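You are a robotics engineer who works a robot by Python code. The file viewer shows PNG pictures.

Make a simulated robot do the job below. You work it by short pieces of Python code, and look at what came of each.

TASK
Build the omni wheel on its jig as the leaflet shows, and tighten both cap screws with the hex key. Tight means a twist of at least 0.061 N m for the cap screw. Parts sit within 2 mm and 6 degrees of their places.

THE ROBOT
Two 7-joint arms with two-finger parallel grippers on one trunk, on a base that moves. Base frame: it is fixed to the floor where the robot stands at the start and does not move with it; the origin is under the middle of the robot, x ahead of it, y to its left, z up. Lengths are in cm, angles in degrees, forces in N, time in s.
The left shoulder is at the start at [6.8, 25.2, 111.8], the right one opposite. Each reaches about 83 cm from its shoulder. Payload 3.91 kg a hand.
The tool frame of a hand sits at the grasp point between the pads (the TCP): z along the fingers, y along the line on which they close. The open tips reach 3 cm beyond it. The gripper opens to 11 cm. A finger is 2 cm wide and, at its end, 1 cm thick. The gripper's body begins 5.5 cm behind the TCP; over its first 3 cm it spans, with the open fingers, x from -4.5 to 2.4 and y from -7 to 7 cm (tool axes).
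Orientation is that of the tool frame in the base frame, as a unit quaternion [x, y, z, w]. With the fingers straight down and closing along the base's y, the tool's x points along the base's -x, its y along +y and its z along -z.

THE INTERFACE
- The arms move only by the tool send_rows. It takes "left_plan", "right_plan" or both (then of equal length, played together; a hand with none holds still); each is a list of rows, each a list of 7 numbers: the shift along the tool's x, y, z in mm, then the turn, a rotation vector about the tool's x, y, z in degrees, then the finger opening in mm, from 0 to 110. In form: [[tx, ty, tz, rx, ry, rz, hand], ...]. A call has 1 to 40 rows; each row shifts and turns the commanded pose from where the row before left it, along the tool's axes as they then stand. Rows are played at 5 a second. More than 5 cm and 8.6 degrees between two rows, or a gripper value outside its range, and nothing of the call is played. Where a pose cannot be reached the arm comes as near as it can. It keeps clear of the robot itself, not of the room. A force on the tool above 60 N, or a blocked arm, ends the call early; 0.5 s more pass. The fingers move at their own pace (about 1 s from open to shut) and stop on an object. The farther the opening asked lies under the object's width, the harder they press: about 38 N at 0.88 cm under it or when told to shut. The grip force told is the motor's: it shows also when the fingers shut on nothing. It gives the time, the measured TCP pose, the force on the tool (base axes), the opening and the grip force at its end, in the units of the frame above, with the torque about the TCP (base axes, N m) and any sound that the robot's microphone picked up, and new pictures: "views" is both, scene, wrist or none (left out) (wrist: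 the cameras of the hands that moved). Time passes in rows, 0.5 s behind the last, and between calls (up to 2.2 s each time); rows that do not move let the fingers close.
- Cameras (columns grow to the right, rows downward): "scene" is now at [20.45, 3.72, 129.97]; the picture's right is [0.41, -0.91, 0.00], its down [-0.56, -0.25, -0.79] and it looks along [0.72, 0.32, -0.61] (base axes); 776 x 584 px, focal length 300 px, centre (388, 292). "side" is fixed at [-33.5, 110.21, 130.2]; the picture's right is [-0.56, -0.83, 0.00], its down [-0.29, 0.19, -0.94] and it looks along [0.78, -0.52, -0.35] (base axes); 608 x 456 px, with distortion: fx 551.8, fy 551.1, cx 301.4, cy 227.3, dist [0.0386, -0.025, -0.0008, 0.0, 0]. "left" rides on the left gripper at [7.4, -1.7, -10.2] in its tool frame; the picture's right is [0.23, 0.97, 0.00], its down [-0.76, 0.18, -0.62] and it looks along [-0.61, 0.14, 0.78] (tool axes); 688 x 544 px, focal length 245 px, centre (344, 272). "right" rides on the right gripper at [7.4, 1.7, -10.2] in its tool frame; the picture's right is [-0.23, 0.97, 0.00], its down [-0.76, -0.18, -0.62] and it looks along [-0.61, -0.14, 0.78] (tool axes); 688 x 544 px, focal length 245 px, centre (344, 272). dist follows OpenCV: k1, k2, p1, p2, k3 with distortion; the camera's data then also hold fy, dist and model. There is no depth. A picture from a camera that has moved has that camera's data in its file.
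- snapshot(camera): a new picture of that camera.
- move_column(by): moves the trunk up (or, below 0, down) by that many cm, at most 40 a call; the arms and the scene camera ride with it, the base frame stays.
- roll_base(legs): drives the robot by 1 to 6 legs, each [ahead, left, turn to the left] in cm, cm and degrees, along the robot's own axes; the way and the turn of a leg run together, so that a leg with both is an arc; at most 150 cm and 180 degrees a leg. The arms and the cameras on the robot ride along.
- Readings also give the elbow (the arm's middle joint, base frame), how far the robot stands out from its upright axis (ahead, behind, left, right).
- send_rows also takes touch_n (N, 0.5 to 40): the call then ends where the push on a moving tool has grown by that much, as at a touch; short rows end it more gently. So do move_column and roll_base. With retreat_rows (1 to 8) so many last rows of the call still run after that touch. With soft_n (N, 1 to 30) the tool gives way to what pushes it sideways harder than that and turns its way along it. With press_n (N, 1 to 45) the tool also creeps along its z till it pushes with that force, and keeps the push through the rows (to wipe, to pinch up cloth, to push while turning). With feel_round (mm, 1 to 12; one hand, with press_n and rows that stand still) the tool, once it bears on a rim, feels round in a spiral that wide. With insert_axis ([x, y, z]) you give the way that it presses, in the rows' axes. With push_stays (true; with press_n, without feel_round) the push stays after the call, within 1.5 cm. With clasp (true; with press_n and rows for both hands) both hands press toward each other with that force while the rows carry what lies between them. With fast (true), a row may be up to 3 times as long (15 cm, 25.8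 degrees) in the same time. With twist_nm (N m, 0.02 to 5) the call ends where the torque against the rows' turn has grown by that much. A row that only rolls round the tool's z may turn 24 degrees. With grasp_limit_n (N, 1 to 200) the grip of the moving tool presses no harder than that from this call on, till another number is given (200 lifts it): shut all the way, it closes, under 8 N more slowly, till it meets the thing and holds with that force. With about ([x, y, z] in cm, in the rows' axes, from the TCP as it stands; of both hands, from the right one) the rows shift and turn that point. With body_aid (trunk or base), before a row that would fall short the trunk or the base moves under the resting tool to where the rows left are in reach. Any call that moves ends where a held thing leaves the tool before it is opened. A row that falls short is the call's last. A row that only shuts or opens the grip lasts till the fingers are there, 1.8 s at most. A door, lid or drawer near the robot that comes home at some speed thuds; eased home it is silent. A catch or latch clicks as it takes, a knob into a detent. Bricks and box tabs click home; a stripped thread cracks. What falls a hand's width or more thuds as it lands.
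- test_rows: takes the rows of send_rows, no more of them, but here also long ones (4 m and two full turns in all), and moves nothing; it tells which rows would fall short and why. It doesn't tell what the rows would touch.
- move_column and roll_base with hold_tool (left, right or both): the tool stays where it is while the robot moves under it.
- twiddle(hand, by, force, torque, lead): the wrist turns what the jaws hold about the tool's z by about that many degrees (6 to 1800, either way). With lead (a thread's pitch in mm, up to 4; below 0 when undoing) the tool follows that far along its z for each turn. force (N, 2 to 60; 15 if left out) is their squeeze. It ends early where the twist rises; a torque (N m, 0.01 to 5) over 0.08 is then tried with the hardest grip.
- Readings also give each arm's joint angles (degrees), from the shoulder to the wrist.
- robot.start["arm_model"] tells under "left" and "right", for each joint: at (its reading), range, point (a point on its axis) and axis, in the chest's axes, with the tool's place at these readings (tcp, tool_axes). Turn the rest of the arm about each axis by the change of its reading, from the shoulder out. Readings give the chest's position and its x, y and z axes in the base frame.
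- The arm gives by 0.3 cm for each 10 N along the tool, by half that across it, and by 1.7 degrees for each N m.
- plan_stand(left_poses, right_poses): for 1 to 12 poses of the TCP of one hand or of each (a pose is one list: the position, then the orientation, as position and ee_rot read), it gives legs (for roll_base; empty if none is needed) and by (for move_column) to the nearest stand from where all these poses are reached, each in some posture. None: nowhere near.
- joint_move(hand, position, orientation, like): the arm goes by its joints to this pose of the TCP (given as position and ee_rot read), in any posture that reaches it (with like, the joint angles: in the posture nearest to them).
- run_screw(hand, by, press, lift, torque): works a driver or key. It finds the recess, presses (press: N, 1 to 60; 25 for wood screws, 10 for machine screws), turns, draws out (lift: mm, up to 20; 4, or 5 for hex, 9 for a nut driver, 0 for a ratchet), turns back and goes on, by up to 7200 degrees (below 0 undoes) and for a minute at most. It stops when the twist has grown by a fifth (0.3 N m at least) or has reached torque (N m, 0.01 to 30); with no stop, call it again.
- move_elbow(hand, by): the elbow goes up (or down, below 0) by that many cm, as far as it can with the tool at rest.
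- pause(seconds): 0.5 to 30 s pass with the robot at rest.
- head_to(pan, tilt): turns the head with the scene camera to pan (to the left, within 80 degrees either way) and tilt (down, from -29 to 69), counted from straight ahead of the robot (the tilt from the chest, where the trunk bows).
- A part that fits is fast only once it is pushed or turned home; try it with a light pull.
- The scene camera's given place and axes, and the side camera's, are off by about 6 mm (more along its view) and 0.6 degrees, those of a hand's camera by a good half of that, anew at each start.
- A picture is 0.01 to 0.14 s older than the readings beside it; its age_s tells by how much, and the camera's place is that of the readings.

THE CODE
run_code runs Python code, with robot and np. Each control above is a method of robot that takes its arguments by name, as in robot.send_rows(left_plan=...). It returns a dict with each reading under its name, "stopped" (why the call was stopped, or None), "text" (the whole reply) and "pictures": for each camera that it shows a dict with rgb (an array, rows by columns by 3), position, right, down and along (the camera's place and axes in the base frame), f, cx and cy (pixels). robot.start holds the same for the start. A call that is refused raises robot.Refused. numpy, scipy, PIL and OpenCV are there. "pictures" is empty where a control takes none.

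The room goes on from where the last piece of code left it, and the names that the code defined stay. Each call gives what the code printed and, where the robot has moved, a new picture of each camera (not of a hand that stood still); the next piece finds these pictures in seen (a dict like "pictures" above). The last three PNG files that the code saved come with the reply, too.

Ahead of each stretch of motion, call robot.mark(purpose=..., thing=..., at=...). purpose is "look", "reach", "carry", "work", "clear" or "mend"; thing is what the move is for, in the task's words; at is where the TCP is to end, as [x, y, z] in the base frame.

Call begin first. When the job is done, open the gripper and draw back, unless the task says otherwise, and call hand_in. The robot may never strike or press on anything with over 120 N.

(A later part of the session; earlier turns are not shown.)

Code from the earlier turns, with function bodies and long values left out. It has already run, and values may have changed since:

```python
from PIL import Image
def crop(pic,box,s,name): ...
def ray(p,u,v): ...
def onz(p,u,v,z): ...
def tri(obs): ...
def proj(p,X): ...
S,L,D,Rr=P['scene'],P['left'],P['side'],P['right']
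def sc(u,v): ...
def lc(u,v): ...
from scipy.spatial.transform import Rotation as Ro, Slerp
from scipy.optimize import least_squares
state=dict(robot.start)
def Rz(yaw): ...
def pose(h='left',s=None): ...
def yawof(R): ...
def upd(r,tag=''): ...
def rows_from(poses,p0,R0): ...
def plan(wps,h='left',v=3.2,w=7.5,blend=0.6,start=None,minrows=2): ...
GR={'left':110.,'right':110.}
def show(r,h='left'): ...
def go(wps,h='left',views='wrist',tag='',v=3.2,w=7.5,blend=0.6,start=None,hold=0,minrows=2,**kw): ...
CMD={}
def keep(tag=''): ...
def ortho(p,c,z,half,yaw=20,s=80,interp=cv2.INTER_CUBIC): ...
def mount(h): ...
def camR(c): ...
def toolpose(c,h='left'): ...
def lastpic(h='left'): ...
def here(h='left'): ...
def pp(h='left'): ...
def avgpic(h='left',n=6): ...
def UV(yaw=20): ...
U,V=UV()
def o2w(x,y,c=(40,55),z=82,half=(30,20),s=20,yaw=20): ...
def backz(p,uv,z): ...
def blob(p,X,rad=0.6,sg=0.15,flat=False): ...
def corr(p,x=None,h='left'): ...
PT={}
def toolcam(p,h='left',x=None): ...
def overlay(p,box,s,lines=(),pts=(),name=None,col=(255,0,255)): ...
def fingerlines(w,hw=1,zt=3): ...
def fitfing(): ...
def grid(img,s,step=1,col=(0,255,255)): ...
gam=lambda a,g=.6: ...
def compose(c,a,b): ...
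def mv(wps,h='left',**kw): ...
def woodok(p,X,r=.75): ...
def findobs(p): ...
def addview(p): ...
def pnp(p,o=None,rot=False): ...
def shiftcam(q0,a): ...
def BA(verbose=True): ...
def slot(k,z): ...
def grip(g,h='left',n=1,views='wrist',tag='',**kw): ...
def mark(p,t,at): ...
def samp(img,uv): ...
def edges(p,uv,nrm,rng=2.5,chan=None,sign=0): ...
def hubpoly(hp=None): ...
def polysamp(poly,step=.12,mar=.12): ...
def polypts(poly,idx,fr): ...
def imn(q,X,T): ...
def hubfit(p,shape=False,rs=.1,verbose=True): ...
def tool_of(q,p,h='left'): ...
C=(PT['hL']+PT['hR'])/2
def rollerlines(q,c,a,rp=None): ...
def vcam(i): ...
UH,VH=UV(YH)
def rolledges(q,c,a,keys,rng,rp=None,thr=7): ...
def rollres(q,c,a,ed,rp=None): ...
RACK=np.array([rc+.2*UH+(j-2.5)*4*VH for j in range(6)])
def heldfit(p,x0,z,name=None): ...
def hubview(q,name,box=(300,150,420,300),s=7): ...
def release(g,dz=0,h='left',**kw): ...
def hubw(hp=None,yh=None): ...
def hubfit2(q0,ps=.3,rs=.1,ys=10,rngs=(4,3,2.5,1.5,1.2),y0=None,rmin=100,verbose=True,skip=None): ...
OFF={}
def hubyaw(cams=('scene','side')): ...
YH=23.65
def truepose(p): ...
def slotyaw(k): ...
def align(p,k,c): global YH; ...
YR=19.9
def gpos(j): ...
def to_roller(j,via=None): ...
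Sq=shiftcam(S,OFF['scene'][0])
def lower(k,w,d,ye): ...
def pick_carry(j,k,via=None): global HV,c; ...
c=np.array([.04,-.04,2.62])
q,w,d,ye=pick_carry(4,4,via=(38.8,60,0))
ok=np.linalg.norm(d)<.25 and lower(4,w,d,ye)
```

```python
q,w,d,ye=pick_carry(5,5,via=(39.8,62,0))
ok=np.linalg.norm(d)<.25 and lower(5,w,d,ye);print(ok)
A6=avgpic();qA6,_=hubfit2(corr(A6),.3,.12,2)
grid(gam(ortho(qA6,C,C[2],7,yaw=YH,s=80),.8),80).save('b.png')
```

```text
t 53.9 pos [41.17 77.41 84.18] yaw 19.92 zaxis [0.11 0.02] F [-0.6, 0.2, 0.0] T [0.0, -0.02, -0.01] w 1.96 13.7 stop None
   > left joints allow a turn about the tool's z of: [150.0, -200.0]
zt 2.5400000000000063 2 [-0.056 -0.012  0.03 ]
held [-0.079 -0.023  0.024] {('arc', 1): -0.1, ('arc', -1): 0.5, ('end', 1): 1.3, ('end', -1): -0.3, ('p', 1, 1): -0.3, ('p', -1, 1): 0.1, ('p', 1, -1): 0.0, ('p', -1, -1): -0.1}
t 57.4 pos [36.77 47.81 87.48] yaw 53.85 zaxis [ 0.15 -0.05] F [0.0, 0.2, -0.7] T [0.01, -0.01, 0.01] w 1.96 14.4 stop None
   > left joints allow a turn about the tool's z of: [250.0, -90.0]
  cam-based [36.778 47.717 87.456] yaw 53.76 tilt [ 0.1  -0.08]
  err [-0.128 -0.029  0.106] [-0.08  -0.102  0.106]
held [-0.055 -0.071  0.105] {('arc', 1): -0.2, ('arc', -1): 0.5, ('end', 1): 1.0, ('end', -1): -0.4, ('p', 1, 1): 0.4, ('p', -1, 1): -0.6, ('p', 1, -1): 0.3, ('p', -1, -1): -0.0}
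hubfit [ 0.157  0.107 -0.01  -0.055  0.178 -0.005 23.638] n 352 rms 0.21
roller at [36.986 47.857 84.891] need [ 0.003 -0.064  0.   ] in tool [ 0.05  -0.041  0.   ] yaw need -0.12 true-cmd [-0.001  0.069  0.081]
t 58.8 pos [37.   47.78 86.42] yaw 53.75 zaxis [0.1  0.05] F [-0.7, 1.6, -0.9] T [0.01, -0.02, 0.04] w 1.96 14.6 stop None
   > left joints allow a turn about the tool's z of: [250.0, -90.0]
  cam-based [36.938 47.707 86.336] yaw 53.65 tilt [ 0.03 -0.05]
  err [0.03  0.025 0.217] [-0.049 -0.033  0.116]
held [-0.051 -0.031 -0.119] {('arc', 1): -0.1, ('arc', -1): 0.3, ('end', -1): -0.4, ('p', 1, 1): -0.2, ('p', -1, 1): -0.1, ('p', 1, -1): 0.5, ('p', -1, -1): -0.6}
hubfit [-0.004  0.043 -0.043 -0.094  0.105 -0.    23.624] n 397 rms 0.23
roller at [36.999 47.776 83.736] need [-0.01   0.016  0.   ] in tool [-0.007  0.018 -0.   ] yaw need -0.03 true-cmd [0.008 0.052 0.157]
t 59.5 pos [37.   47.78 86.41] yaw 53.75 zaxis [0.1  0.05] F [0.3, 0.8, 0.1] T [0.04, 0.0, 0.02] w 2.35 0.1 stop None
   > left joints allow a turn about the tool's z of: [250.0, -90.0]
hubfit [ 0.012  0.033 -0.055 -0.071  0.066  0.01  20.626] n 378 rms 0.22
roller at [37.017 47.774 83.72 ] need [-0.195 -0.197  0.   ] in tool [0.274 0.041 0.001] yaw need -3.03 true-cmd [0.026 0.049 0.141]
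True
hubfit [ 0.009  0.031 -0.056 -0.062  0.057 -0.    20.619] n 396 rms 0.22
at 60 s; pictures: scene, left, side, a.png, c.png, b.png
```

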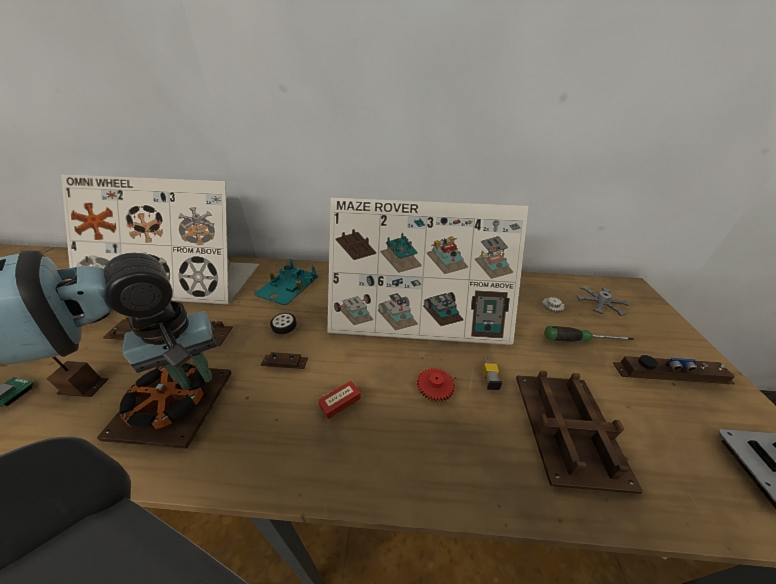

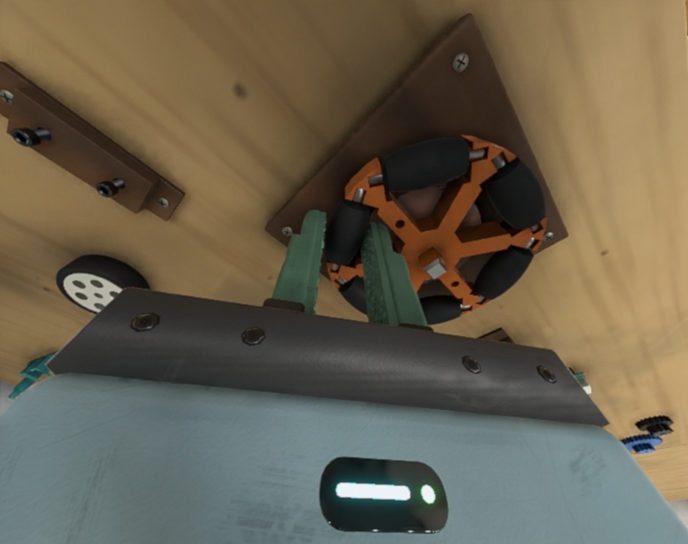

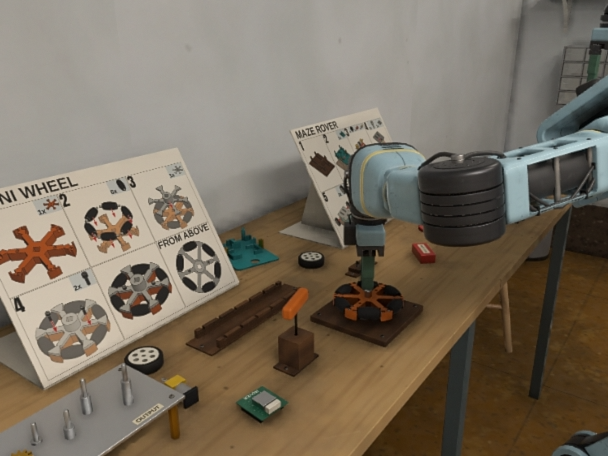

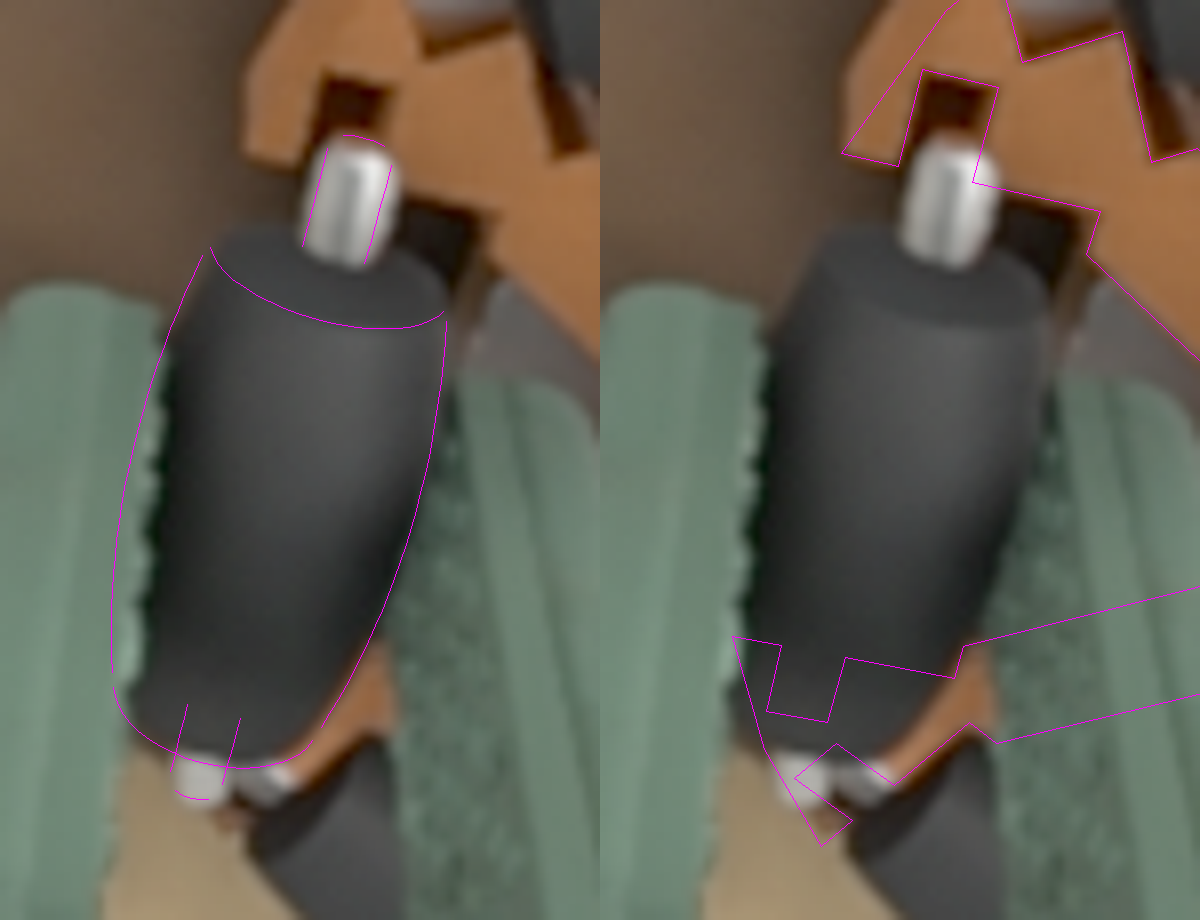

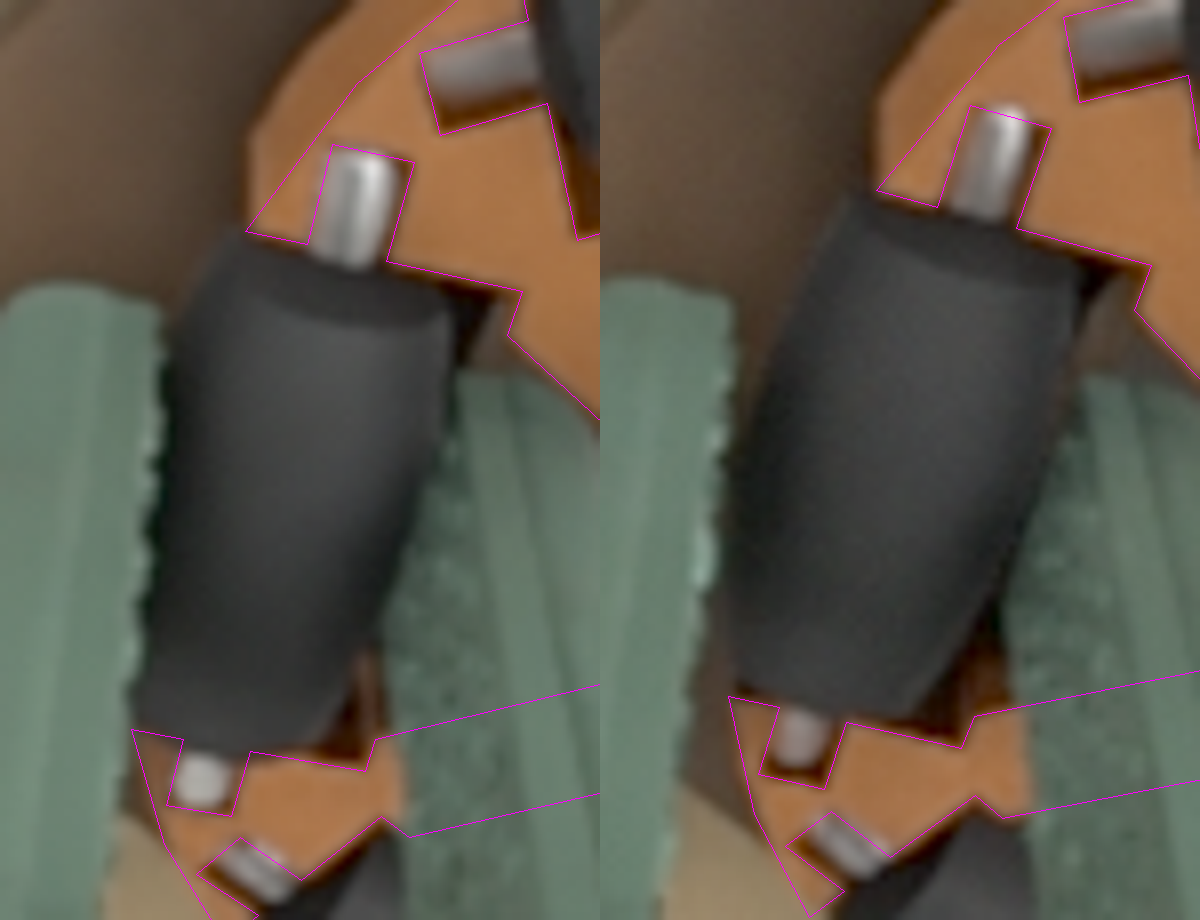

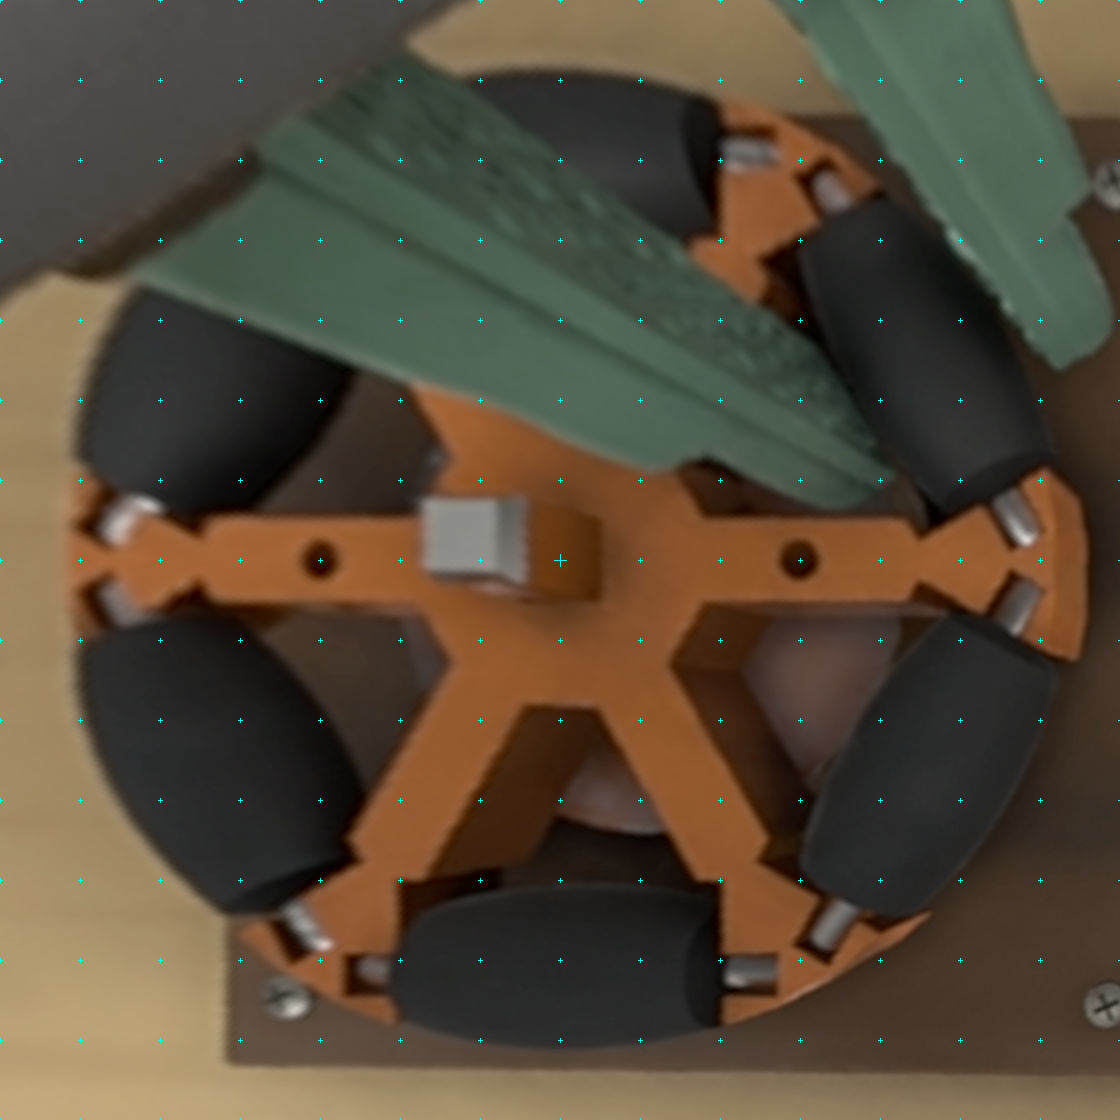

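```python
keep('a6')
# scene camera correction from points known by the hand camera
def blobpx(p,uv,r=4):
    g=p['rgb'].astype(float).mean(2);u0,v0=int(uv[0]),int(uv[1]);uu,vv=np.meshgrid(np.arange(u0-r,u0+r+1),np.arange(v0-r,v0+r+1));I=g[vv,uu].ravel();q=np.stack([uu.ravel()+.5,vv.ravel()+.5],1)-uv
    def f(a):
        d=q-a[:2];return a[5]+q@a[6:8]-a[8]*np.exp(-.5*((a[2]*d[:,0]+a[3]*d[:,1])**2+(a[4]*d[:,1])**2))-I
    s=least_squares(f,[0,0,.8,0,.8,np.median(I),0,0,20]);return uv+s.x[:2]
Sn=avgpic('scene')
so=[(PT['k5'],blobpx(S,np.array(sc(987,951)[1:]))),(PT['k1'],blobpx(S,np.array(sc(654,745)[1:]),3)),(PT['k6'],blobpx(S,np.array(sc(1105,1039)[1:]))),(PT['k3'],blobpx(S,np.array(sc(908,782)[1:]))),(PT['k4'],blobpx(S,np.array(sc(343,750)[1:]))),(C,proj(Sq,C)[0])]
so.append((np.mean([PT['w%d'%i] for i in range(1,7)],0),np.array(sc(1130,641)[1:])))
s=least_squares(lambda a:np.r_[np.concatenate([proj(shiftcam(S,a),X)[0]-uv for X,uv in so])/.3,a[:3]/1.0,a[3:]/.6],np.zeros(6));print(s.x,s.fun[:14]*.3);SOFF=s.x
Sq=shiftcam(Sn,SOFF)
PL=onz(Sq,500+517/5,260+203/5,80.3);print('plate',PL,PL@U,PL@V)
for n,uv,z in(('edge',(140,502),80),('edge',(776,563),80),('corner',(642,278),80),('leafR',(513,344),80),('leafL',(328,333),80)):
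    X=onz(Sq,*uv,z);print(n,X,X@U,X@V)
grid(gam(ortho(Sq,PL,80.4,12,yaw=0,s=40),.8),40).save('a.png')
for y in(20,-10,-40):
    ps=[[*map(float,(PL[0],PL[1],z)),*map(float,Rz(y).as_quat())] for z in(84,94)]
    print(y,robot.plan_stand(left_poses=ps)['text'],robot.plan_stand(right_poses=ps)['text'])
mark('look','upper hub',CMD['left'][0])
r=upd(robot.head_to(pan=-28,tilt=45),'head');print(r['text'])
```

```text
[ 0.136 -0.567 -0.019 -0.745 -0.394  0.109] [-0.038 -0.026  0.103  0.187 -0.035 -0.079  0.097 -0.218 -0.045 -0.063 -0.07   0.17   0.031  0.019]
plate [100.696 -24.427  80.3  ] 86.26838471224417 -57.39393133448867
edge [20.503 40.871 80.   ] 33.245247023787925 31.39369524457628
edge [ 49.531 -38.908  80.   ] 33.236916490960915 -53.50220849676943
corner [118.43  -36.333  80.   ] 98.86123626963519 -74.64717073716261
leafR [74.521 -4.168 80.   ] 68.6009305985261 -29.404467245002152
leafL [59.87  35.258 80.   ] 68.31849786941955 12.654481125552385
20 legs: [[30.0, -37.5, 0.0], [0.0, 0.0, -30.0]]
by: -10.0 legs: [[37.5, -22.5, 0.0], [0.0, 0.0, 30.0]]
by: 0.0
-10 legs: [[30.0, -37.5, 0.0], [0.0, 0.0, -30.0]]
by: -10.0 legs: [[37.5, -22.5, 0.0], [0.0, 0.0, 30.0]]
by: 0.0
-40 legs: [[30.0, -37.5, 0.0], [0.0, 0.0, -30.0]]
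by: -10.0 legs: [[37.5, -22.5, 0.0], [0.0, 0.0, 30.0]]
by: 0.0
t: 61.1
left_position: [37.0, 47.78, 86.42]
left_ee_rot: [-0.452, 0.892, 0.0, 0.001]
left_force: [0.5, -0.6, -0.2]
left_ft_torque: [-0.04, 0.03, 0.03]
left_grip_width: 2.35
left_gripper_force: 0.0
left_joint angles: [-12.8, 86.1, 31.3, 118.0, 82.8, -82.5, 79.9]
left_elbow: [8.36, 58.54, 109.54]
right_position: [43.05, -34.58, 117.04]
right_ee_rot: [0.0, 1.0, 0.0, 0.001]
right_force: [-0.2, -0.4, -0.2]
right_ft_torque: [-0.02, 0.02, 0.0]
right_grip_width: 11.0
right_gripper_force: 0.1
right_joint angles: [12.0, 132.0, 33.7, 103.1, -48.6, 90.7, -148.0]
right_elbow: [15.58, -49.06, 133.85]
trunk travel left (down, up): [-38.2, 13.2]
robot x, y, heading: [-0.21, -0.15, 0.0]
stands out: [48.1, 29.7, 65.2, 56.9]
chest position: [4.95, -0.08, 112.84]
chest axes: [[0.8803, 0.0, -0.4745], [0.0, 1.0, 0.0], [0.4745, 0.0, 0.8803]]
head pan, tilt: [-28.0, 45.0]
at 61 s; pictures: scene, side, a.png
```

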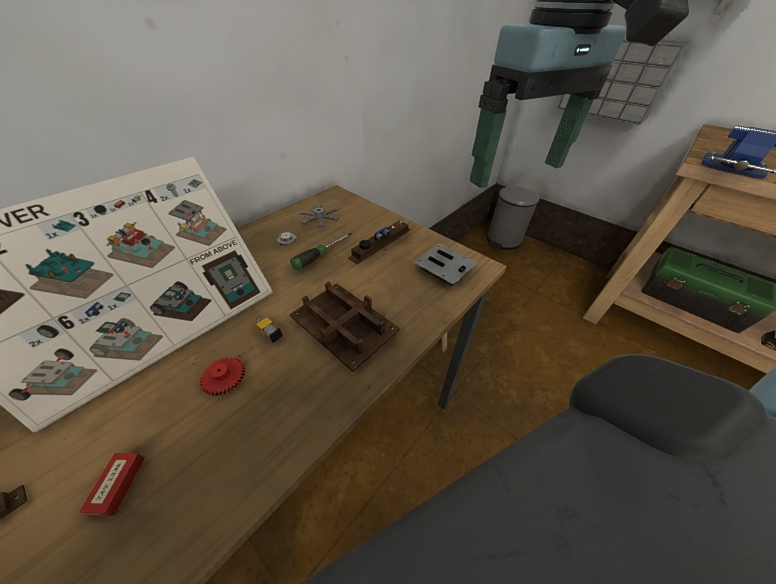

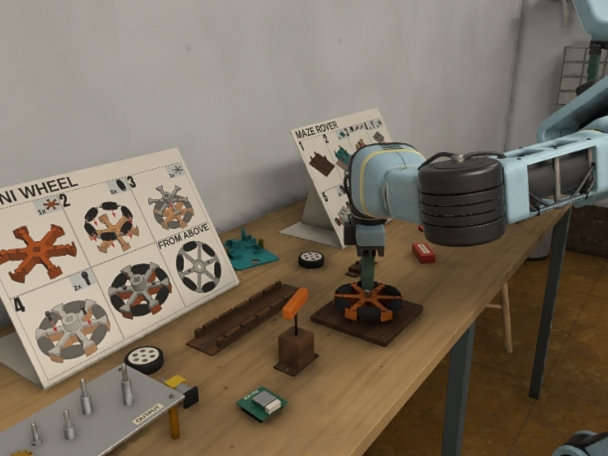

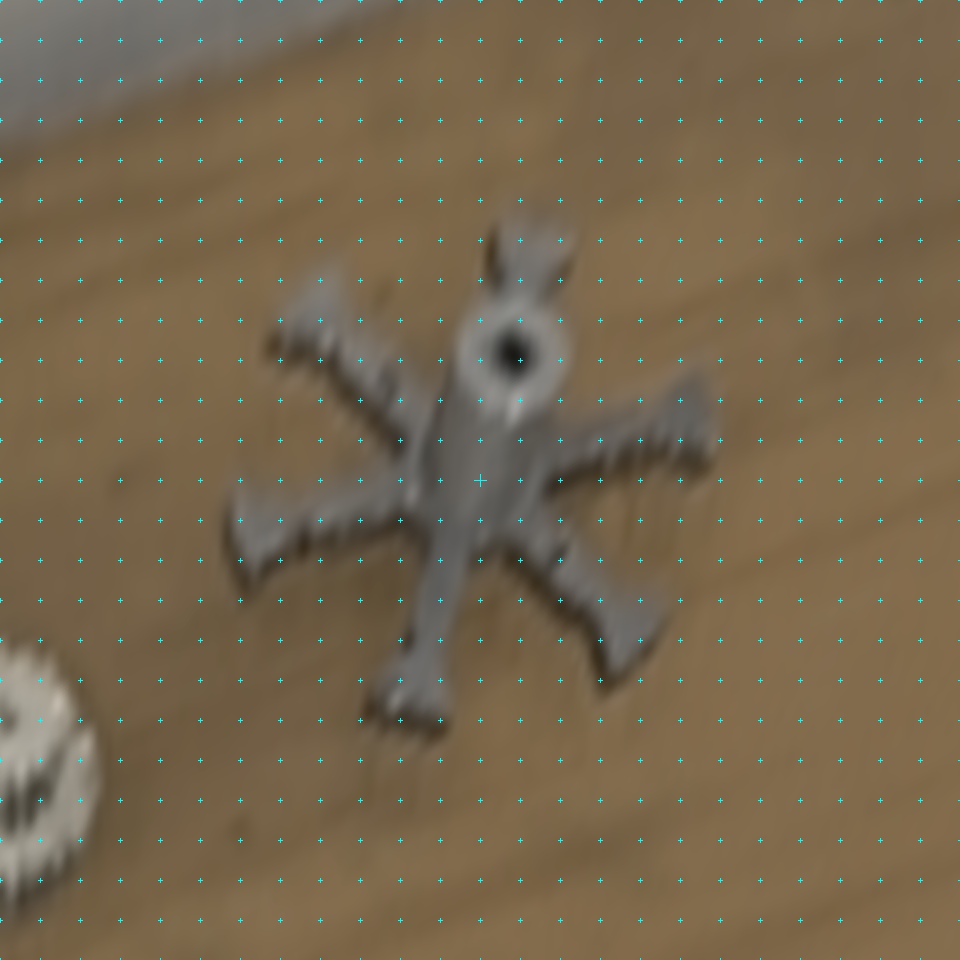

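```python
S2=seen['scene']
def scenecorr(p):
    R0=camR(S);R=camR(p);return shiftcam(p,np.r_[R.apply(R0.inv().apply(SOFF[:3])),R.apply(R0.inv().apply(SOFF[3:]))])
q2=scenecorr(S2);print(S2['position'])
Dq=shiftcam(D,OFF['side'][0])
for n,X in (('leg R foot',onz(q2,443,407,0)),('bench foot',onz(q2,590,322,0)),('plate',onz(q2,320,217,80.3)),('table corner',onz(q2,505,266,80)),('bin',onz(q2,505,248,0)),('stool',onz(q2,444,351,0)),
    ('bench top corner',tri([(q2,677,172),(q2,590,322)])[0]),('bench top',onz(q2,677,172,85)),('bench top2',onz(q2,776,197,85)),('bench shelf',onz(q2,776,372,20)),
    ('bench foot R',onz(Rr,137,205,0)),('leg foot R',onz(Rr,311,148,0)),('side legR',onz(Dq,535,398,0))):
    print(n,X,'u %.1f v %.1f'%(X@U,X@V))
# middle leg: intersect the two vertical planes
def hline(p,uv):
    o,d=ray(p,*uv);return o[:2],d[:2]
o1,d1=hline(Sq,(285,553));o2,d2=hline(Dq,(457,400));t=np.linalg.solve(np.c_[d1,-d2],o2-o1);X=o1+t[0]*d1;print('mid leg',X,X@U[:2],X@V[:2])
print('base seen in side',onz(Dq,580,432,25),onz(Dq,550,452,25))
print('leaf top',tri([(Sq,528,206),(q2,193,157)]),onz(Sq,528,206,105))
```

```text
[ 19.66  -4.01 128.92]
leg R foot [ 58.197 -54.451   0.   ] u 36.1 v -71.1
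bench foot [  60.342 -156.07     0.   ] u 3.3 v -167.3
plate [100.028 -24.377  80.3  ] u 85.7 v -57.1
table corner [ 57.093 -58.904  80.   ] u 33.5 v -74.9
bin [ 134.167 -162.3      0.   ] u 70.6 v -198.4
stool [ 82.052 -71.89    0.   ] u 52.5 v -95.6
bench top corner [ 19.294  -4.465 128.915] u 16.6 v -10.8
bench top [  64.809 -146.009   85.   ] u 11.0 v -159.4
bench top2 [  39.936 -154.578   85.   ] u -15.3 v -158.9
bench shelf [   0.697 -178.153   20.   ] u -60.3 v -167.6
bench foot R [  63.25  -155.493    0.   ] u 6.3 v -167.7
leg foot R [ 57.961 -54.223   0.   ] u 35.9 v -70.8
side legR [ 59.609 -56.188   0.   ] u 36.8 v -73.2
mid leg [27.492 30.16 ] 36.149840204047614 18.93832971277995
base seen in side [ 26.197 -21.345  25.   ] [26.246 -7.832 25.   ]
leaf top (array([ 90.176,   0.961, 105.609]), [0.003620240543513806, 0.0036202405435044782]) [ 91.901   0.907 105.   ]
at 61 s; pictures: none, as the robot has not moved
```

```python
p,R=CMD['left'];y=yawof(R)
mark('clear','roller 6',[39,45,101])
r=mv([([p[0],p[1],89.5],y,GR['left']),((39,45,101),15,50)],tag='up',blend=.45,v=2.8)
T1=avgpic();qT1,x=hubfit2(corr(T1),.3,.12,2);YH=x[6]
grid(gam(ortho(qT1,C,C[2],7,yaw=YH,s=70),.8),70).save('b.png')
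print(r['text'])
```

```text
t 63.5 pos [ 39.    45.09 101.11] yaw 14.82 zaxis [ 0.24 -0.08] F [0.5, -0.7, 0.1] T [0.0, -0.02, 0.02] w 5.06 0.2 stop None
   > left joints allow a turn about the tool's z of: [210.0, -120.0]
  cam-based [ 39.014  45.128 101.186] yaw 14.89 tilt [ 0.15 -0.2 ]
  err [0.014 0.128 0.186] [-0.199 -0.154 -0.112]
hubfit [ 0.067  0.003 -0.177  0.01   0.103 -0.002 20.696] n 555 rms 0.28
t: 63.5
left_position: [39.0, 45.09, 101.11]
left_ee_rot: [-0.129, 0.992, -0.001, 0.002]
left_force: [0.5, -0.7, 0.1]
left_ft_torque: [0.0, -0.02, 0.02]
left_grip_width: 5.06
left_gripper_force: 0.2
left_joint angles: [-6.3, 95.1, 47.0, 116.7, 99.4, -98.7, 45.7]
left_elbow: [11.39, 58.19, 114.84]
right_position: [43.05, -34.59, 117.05]
right_ee_rot: [0.0, 1.0, 0.0, 0.001]
right_force: [-1.3, 0.1, 0.9]
right_ft_torque: [0.02, -0.02, -0.01]
right_grip_width: 11.0
right_gripper_force: 0.1
right_joint angles: [12.1, 132.0, 33.7, 103.0, -48.5, 90.7, -148.0]
right_elbow: [15.58, -49.06, 133.85]
left joints allow a turn about the tool's z of: [210.0, -120.0]
trunk travel left (down, up): [-38.2, 13.2]
robot x, y, heading: [-0.21, -0.15, 0.0]
stands out: [48.1, 29.7, 65.0, 56.9]
chest position: [4.97, -0.09, 112.81]
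chest axes: [[0.88, 0.0, -0.475], [0.0, 1.0, 0.0001], [0.475, -0.0001, 0.88]]
head pan, tilt: [-28.0, 45.0]
at 64 s; pictures: scene, left, side, b.png
```

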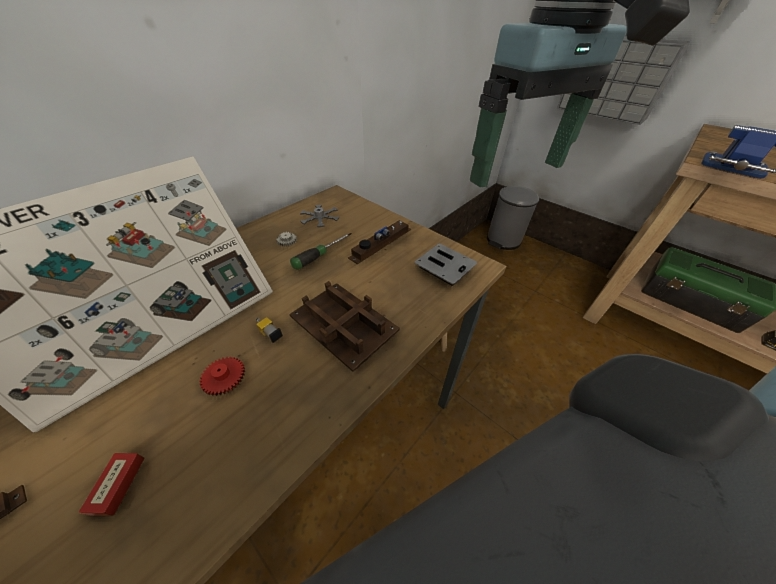

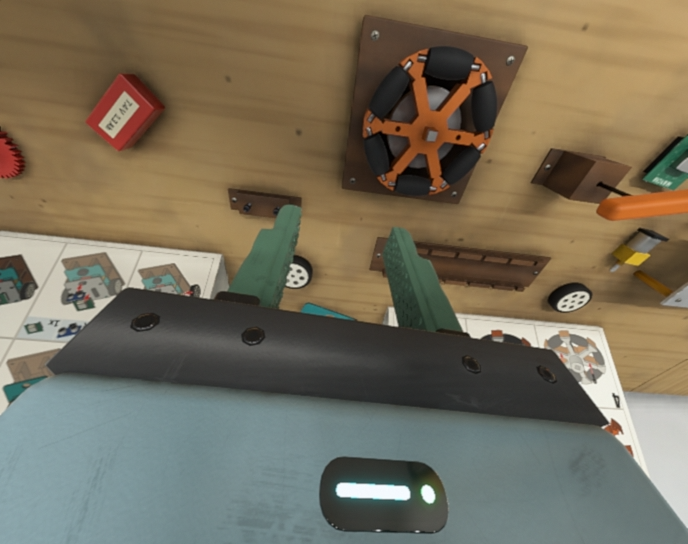

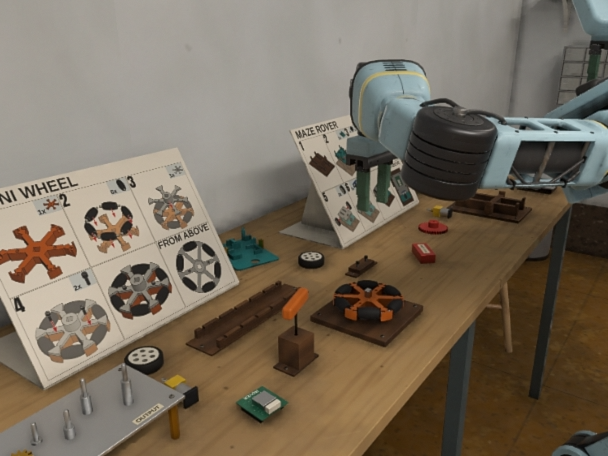

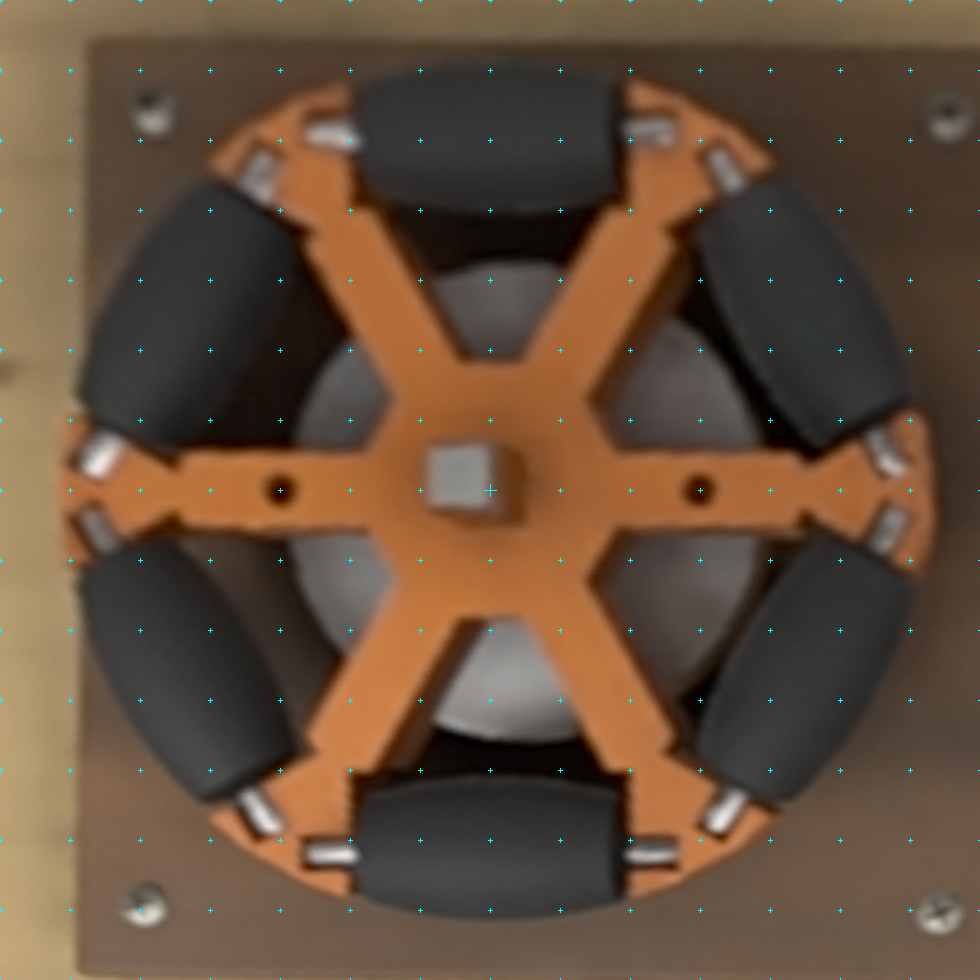

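```python
def drive(goal):
    x,y,h=state['robot x, y, heading'];th=np.radians(goal[2]-h)
    d=Ro.from_euler('z',-h,degrees=True).apply([goal[0]-x,goal[1]-y,0])[:2]
    s_,c_=(np.sin(th)/th,(1-np.cos(th))/th) if abs(th)>1e-6 else (1,0)
    a,l=np.linalg.solve([[s_,-c_],[c_,s_]],d);print('leg',a,l,goal[2]-h)
    r=upd(robot.roll_base(legs=[[float(a),float(l),float(goal[2]-h)]]),'drive');print(r['text'])
    x2,y2,h2=state['robot x, y, heading'];dR=Ro.from_euler('z',h2-h,degrees=True)
    for hd in CMD: CMD[hd]=(dR.apply(CMD[hd][0]-[x,y,0])+[x2,y2,0],dR*CMD[hd][1])
    print('cmd',CMD['left'][0],yawof(CMD['left'][1]));return r
mark('reach','upper hub',[100.4,-24.4,84])
r=drive((23,-28,-40))
T2=avgpic();t,R=toolpose(T2);print(t,yawof(R))
Image.fromarray(T2['rgb']).save('a.png')
```

```text
leg 31.981047010494894 -18.60773920342234 -40.0
t: 66.3
left_position: [81.92, -18.72, 101.14]
left_ee_rot: [0.22, 0.976, -0.002, 0.0]
left_force: [0.2, 0.7, -0.2]
left_ft_torque: [0.03, 0.0, -0.02]
left_grip_width: 5.06
left_gripper_force: 0.2
left_joint angles: [-6.3, 95.1, 47.0, 116.8, 99.4, -98.8, 45.8]
left_elbow: [69.17, 9.05, 114.96]
right_position: [33.44, -82.09, 117.09]
right_ee_rot: [0.345, 0.939, 0.0, 0.0]
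right_force: [-0.2, -0.4, -0.4]
right_ft_torque: [0.01, -0.01, 0.02]
right_grip_width: 11.0
right_gripper_force: 0.1
right_joint angles: [12.1, 132.0, 33.7, 103.0, -48.6, 90.7, -148.0]
right_elbow: [3.44, -75.13, 133.85]
trunk travel left (down, up): [-38.3, 13.2]
robot x, y, heading: [22.92, -28.01, -40.1]
stands out: [48.1, 29.7, 65.0, 57.0]
chest position: [26.82, -31.18, 112.78]
chest axes: [[0.6713, -0.5687, -0.4752], [0.6465, 0.7629, 0.0003], [0.3624, -0.3074, 0.8799]]
head pan, tilt: [-28.0, 45.0]
cmd [ 81.995 -18.73  101.   ] -25.1
[ 81.802 -18.65  101.098] -25.49175936285693
at 66 s; pictures: scene, right, left, side, a.png
```

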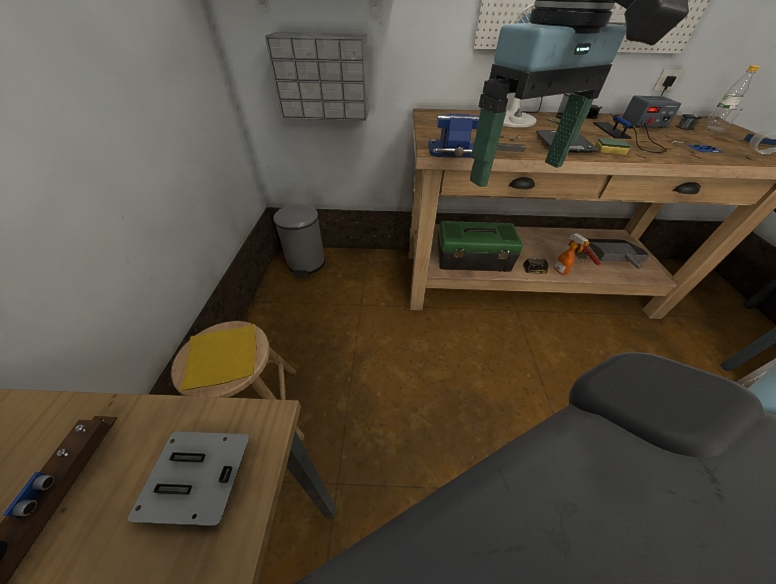

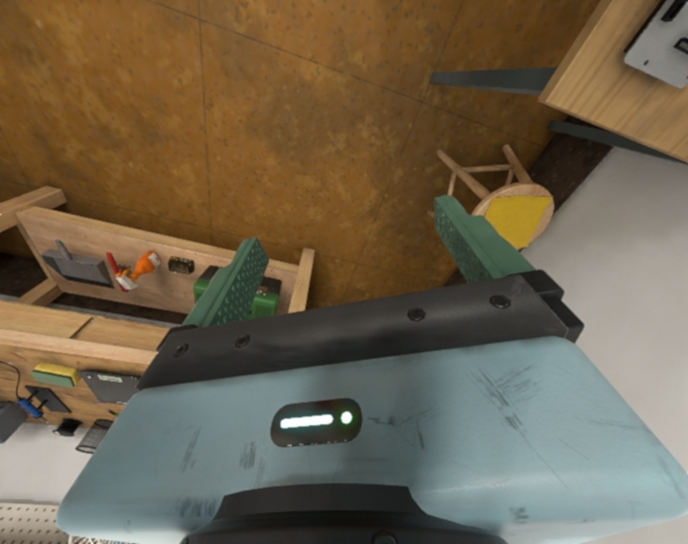

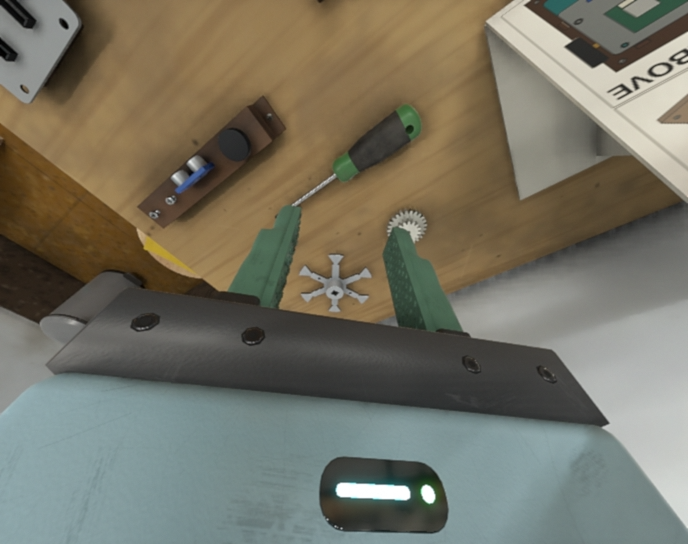

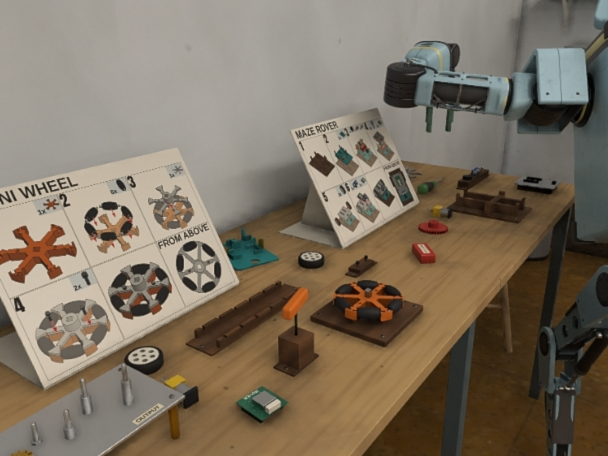

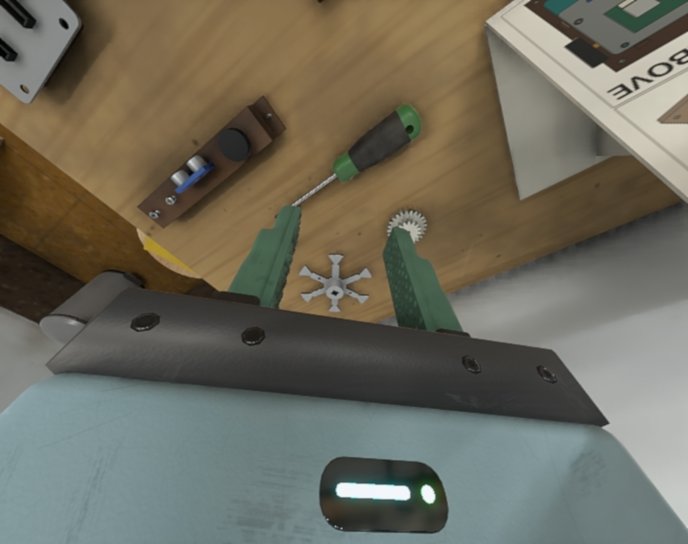

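```python
keep('d1');q3=scenecorr(seen['scene'])
for uv in((250,293),(230,322)):
    X=onz(q3,*uv,0);print('wall',X,X@U)
q=corr(T2);PL=onz(q,335,284.5,80.4);print(PL)
for uv in((450,292),(680,206)):
    X=onz(q,*uv,80);print('back edge',X,X@U)
grid(gam(ortho(q,PL,80.4,8,yaw=-44,s=60),.9),60).save('a.png')
rows,_=plan([((PL[0],PL[1],91),-44,46),((PL[0],PL[1],83.8),-44,46)],start=CMD['left']);print(robot.test_rows(left_plan=rows)['text'])
```

```text
wall [ 157.43  -131.251    0.   ] 103.04533041704663
wall [ 152.415 -109.085    0.   ] 105.91448655617103
[100.622 -24.461  80.4  ]
back edge [106.945  -5.808  80.   ] 98.50911001207085
back edge [97.59  23.075 80.   ] 99.59702349300096
every row is in reach
at 66 s; pictures: scene, side, a.png
```

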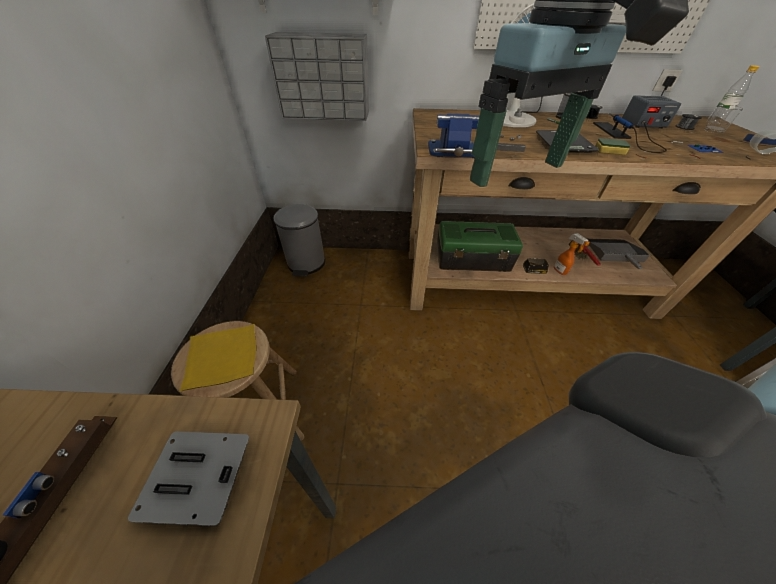

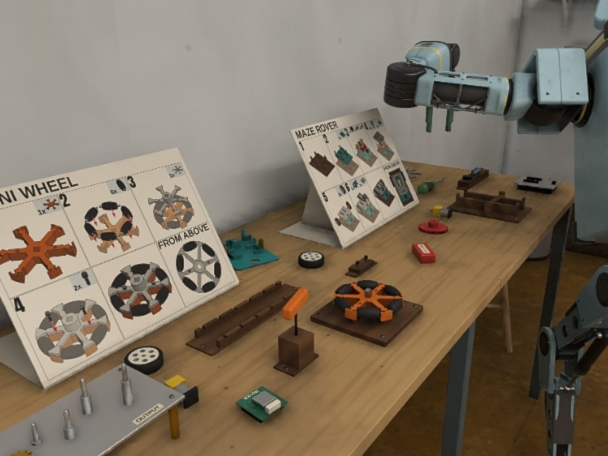

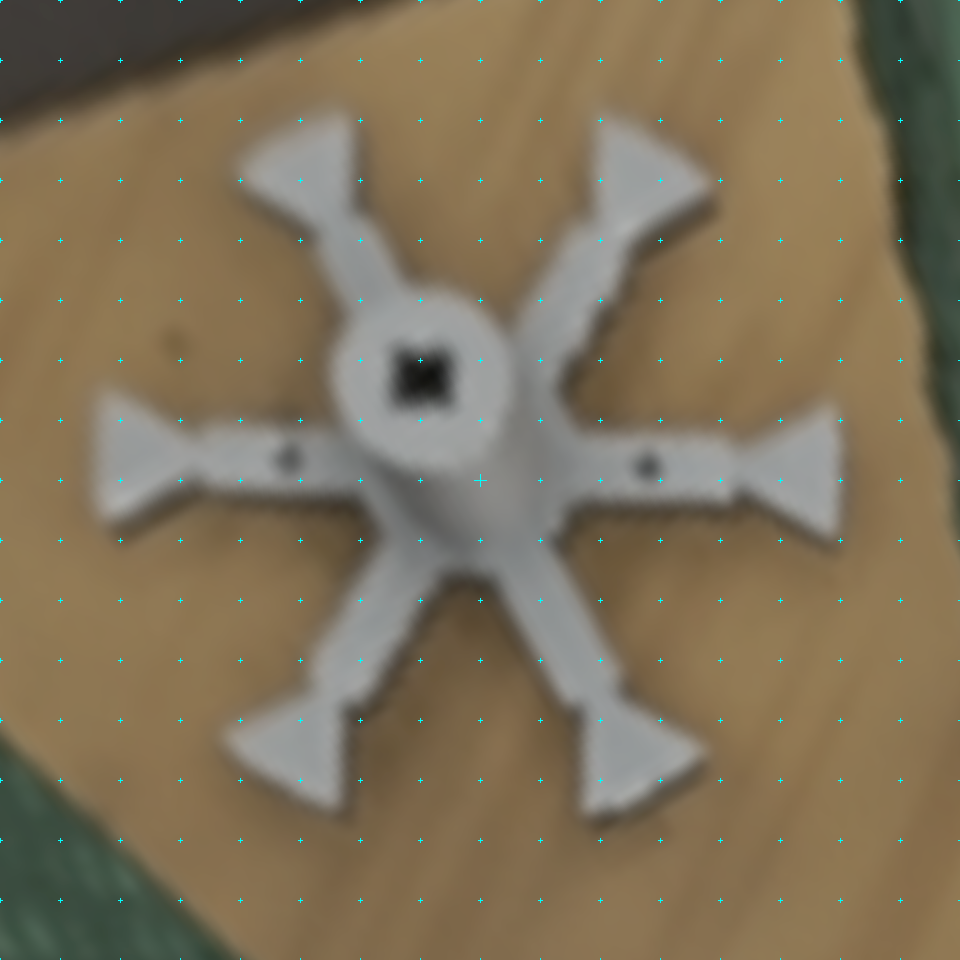

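```python
PL=o2w(469,463,PL,80.4,8,60,-44);YP=-45.3;print(PL)
mark('reach','upper hub',[PL[0],PL[1],83.8])
r=mv([((PL[0]-1.5,PL[1]+.4,92),YP,46),((PL[0],PL[1],88),YP,46)],tag='pl')
T3=avgpic();grid(gam(ortho(corr(T3),PL,80.4,7,yaw=YP,s=80),.9),80).save('a.png')
```

```text
[100.953 -24.526  80.4  ]
t 68.8 pos [100.69 -24.55  88.15] yaw -45.39 zaxis [ 0.18 -0.45] F [-0.7, 0.1, 0.3] T [0.04, 0.01, 0.06] w 4.76 0.0 stop None
   > left joints allow a turn about the tool's z of: [170.0, -190.0]
  cam-based [100.791 -24.687  88.124] yaw -45.36 tilt [ 0.12 -0.43]
  err [-0.162 -0.161  0.124] [-0.432 -0.116 -0.063]
at 69 s; pictures: scene, left, side, a.png
```

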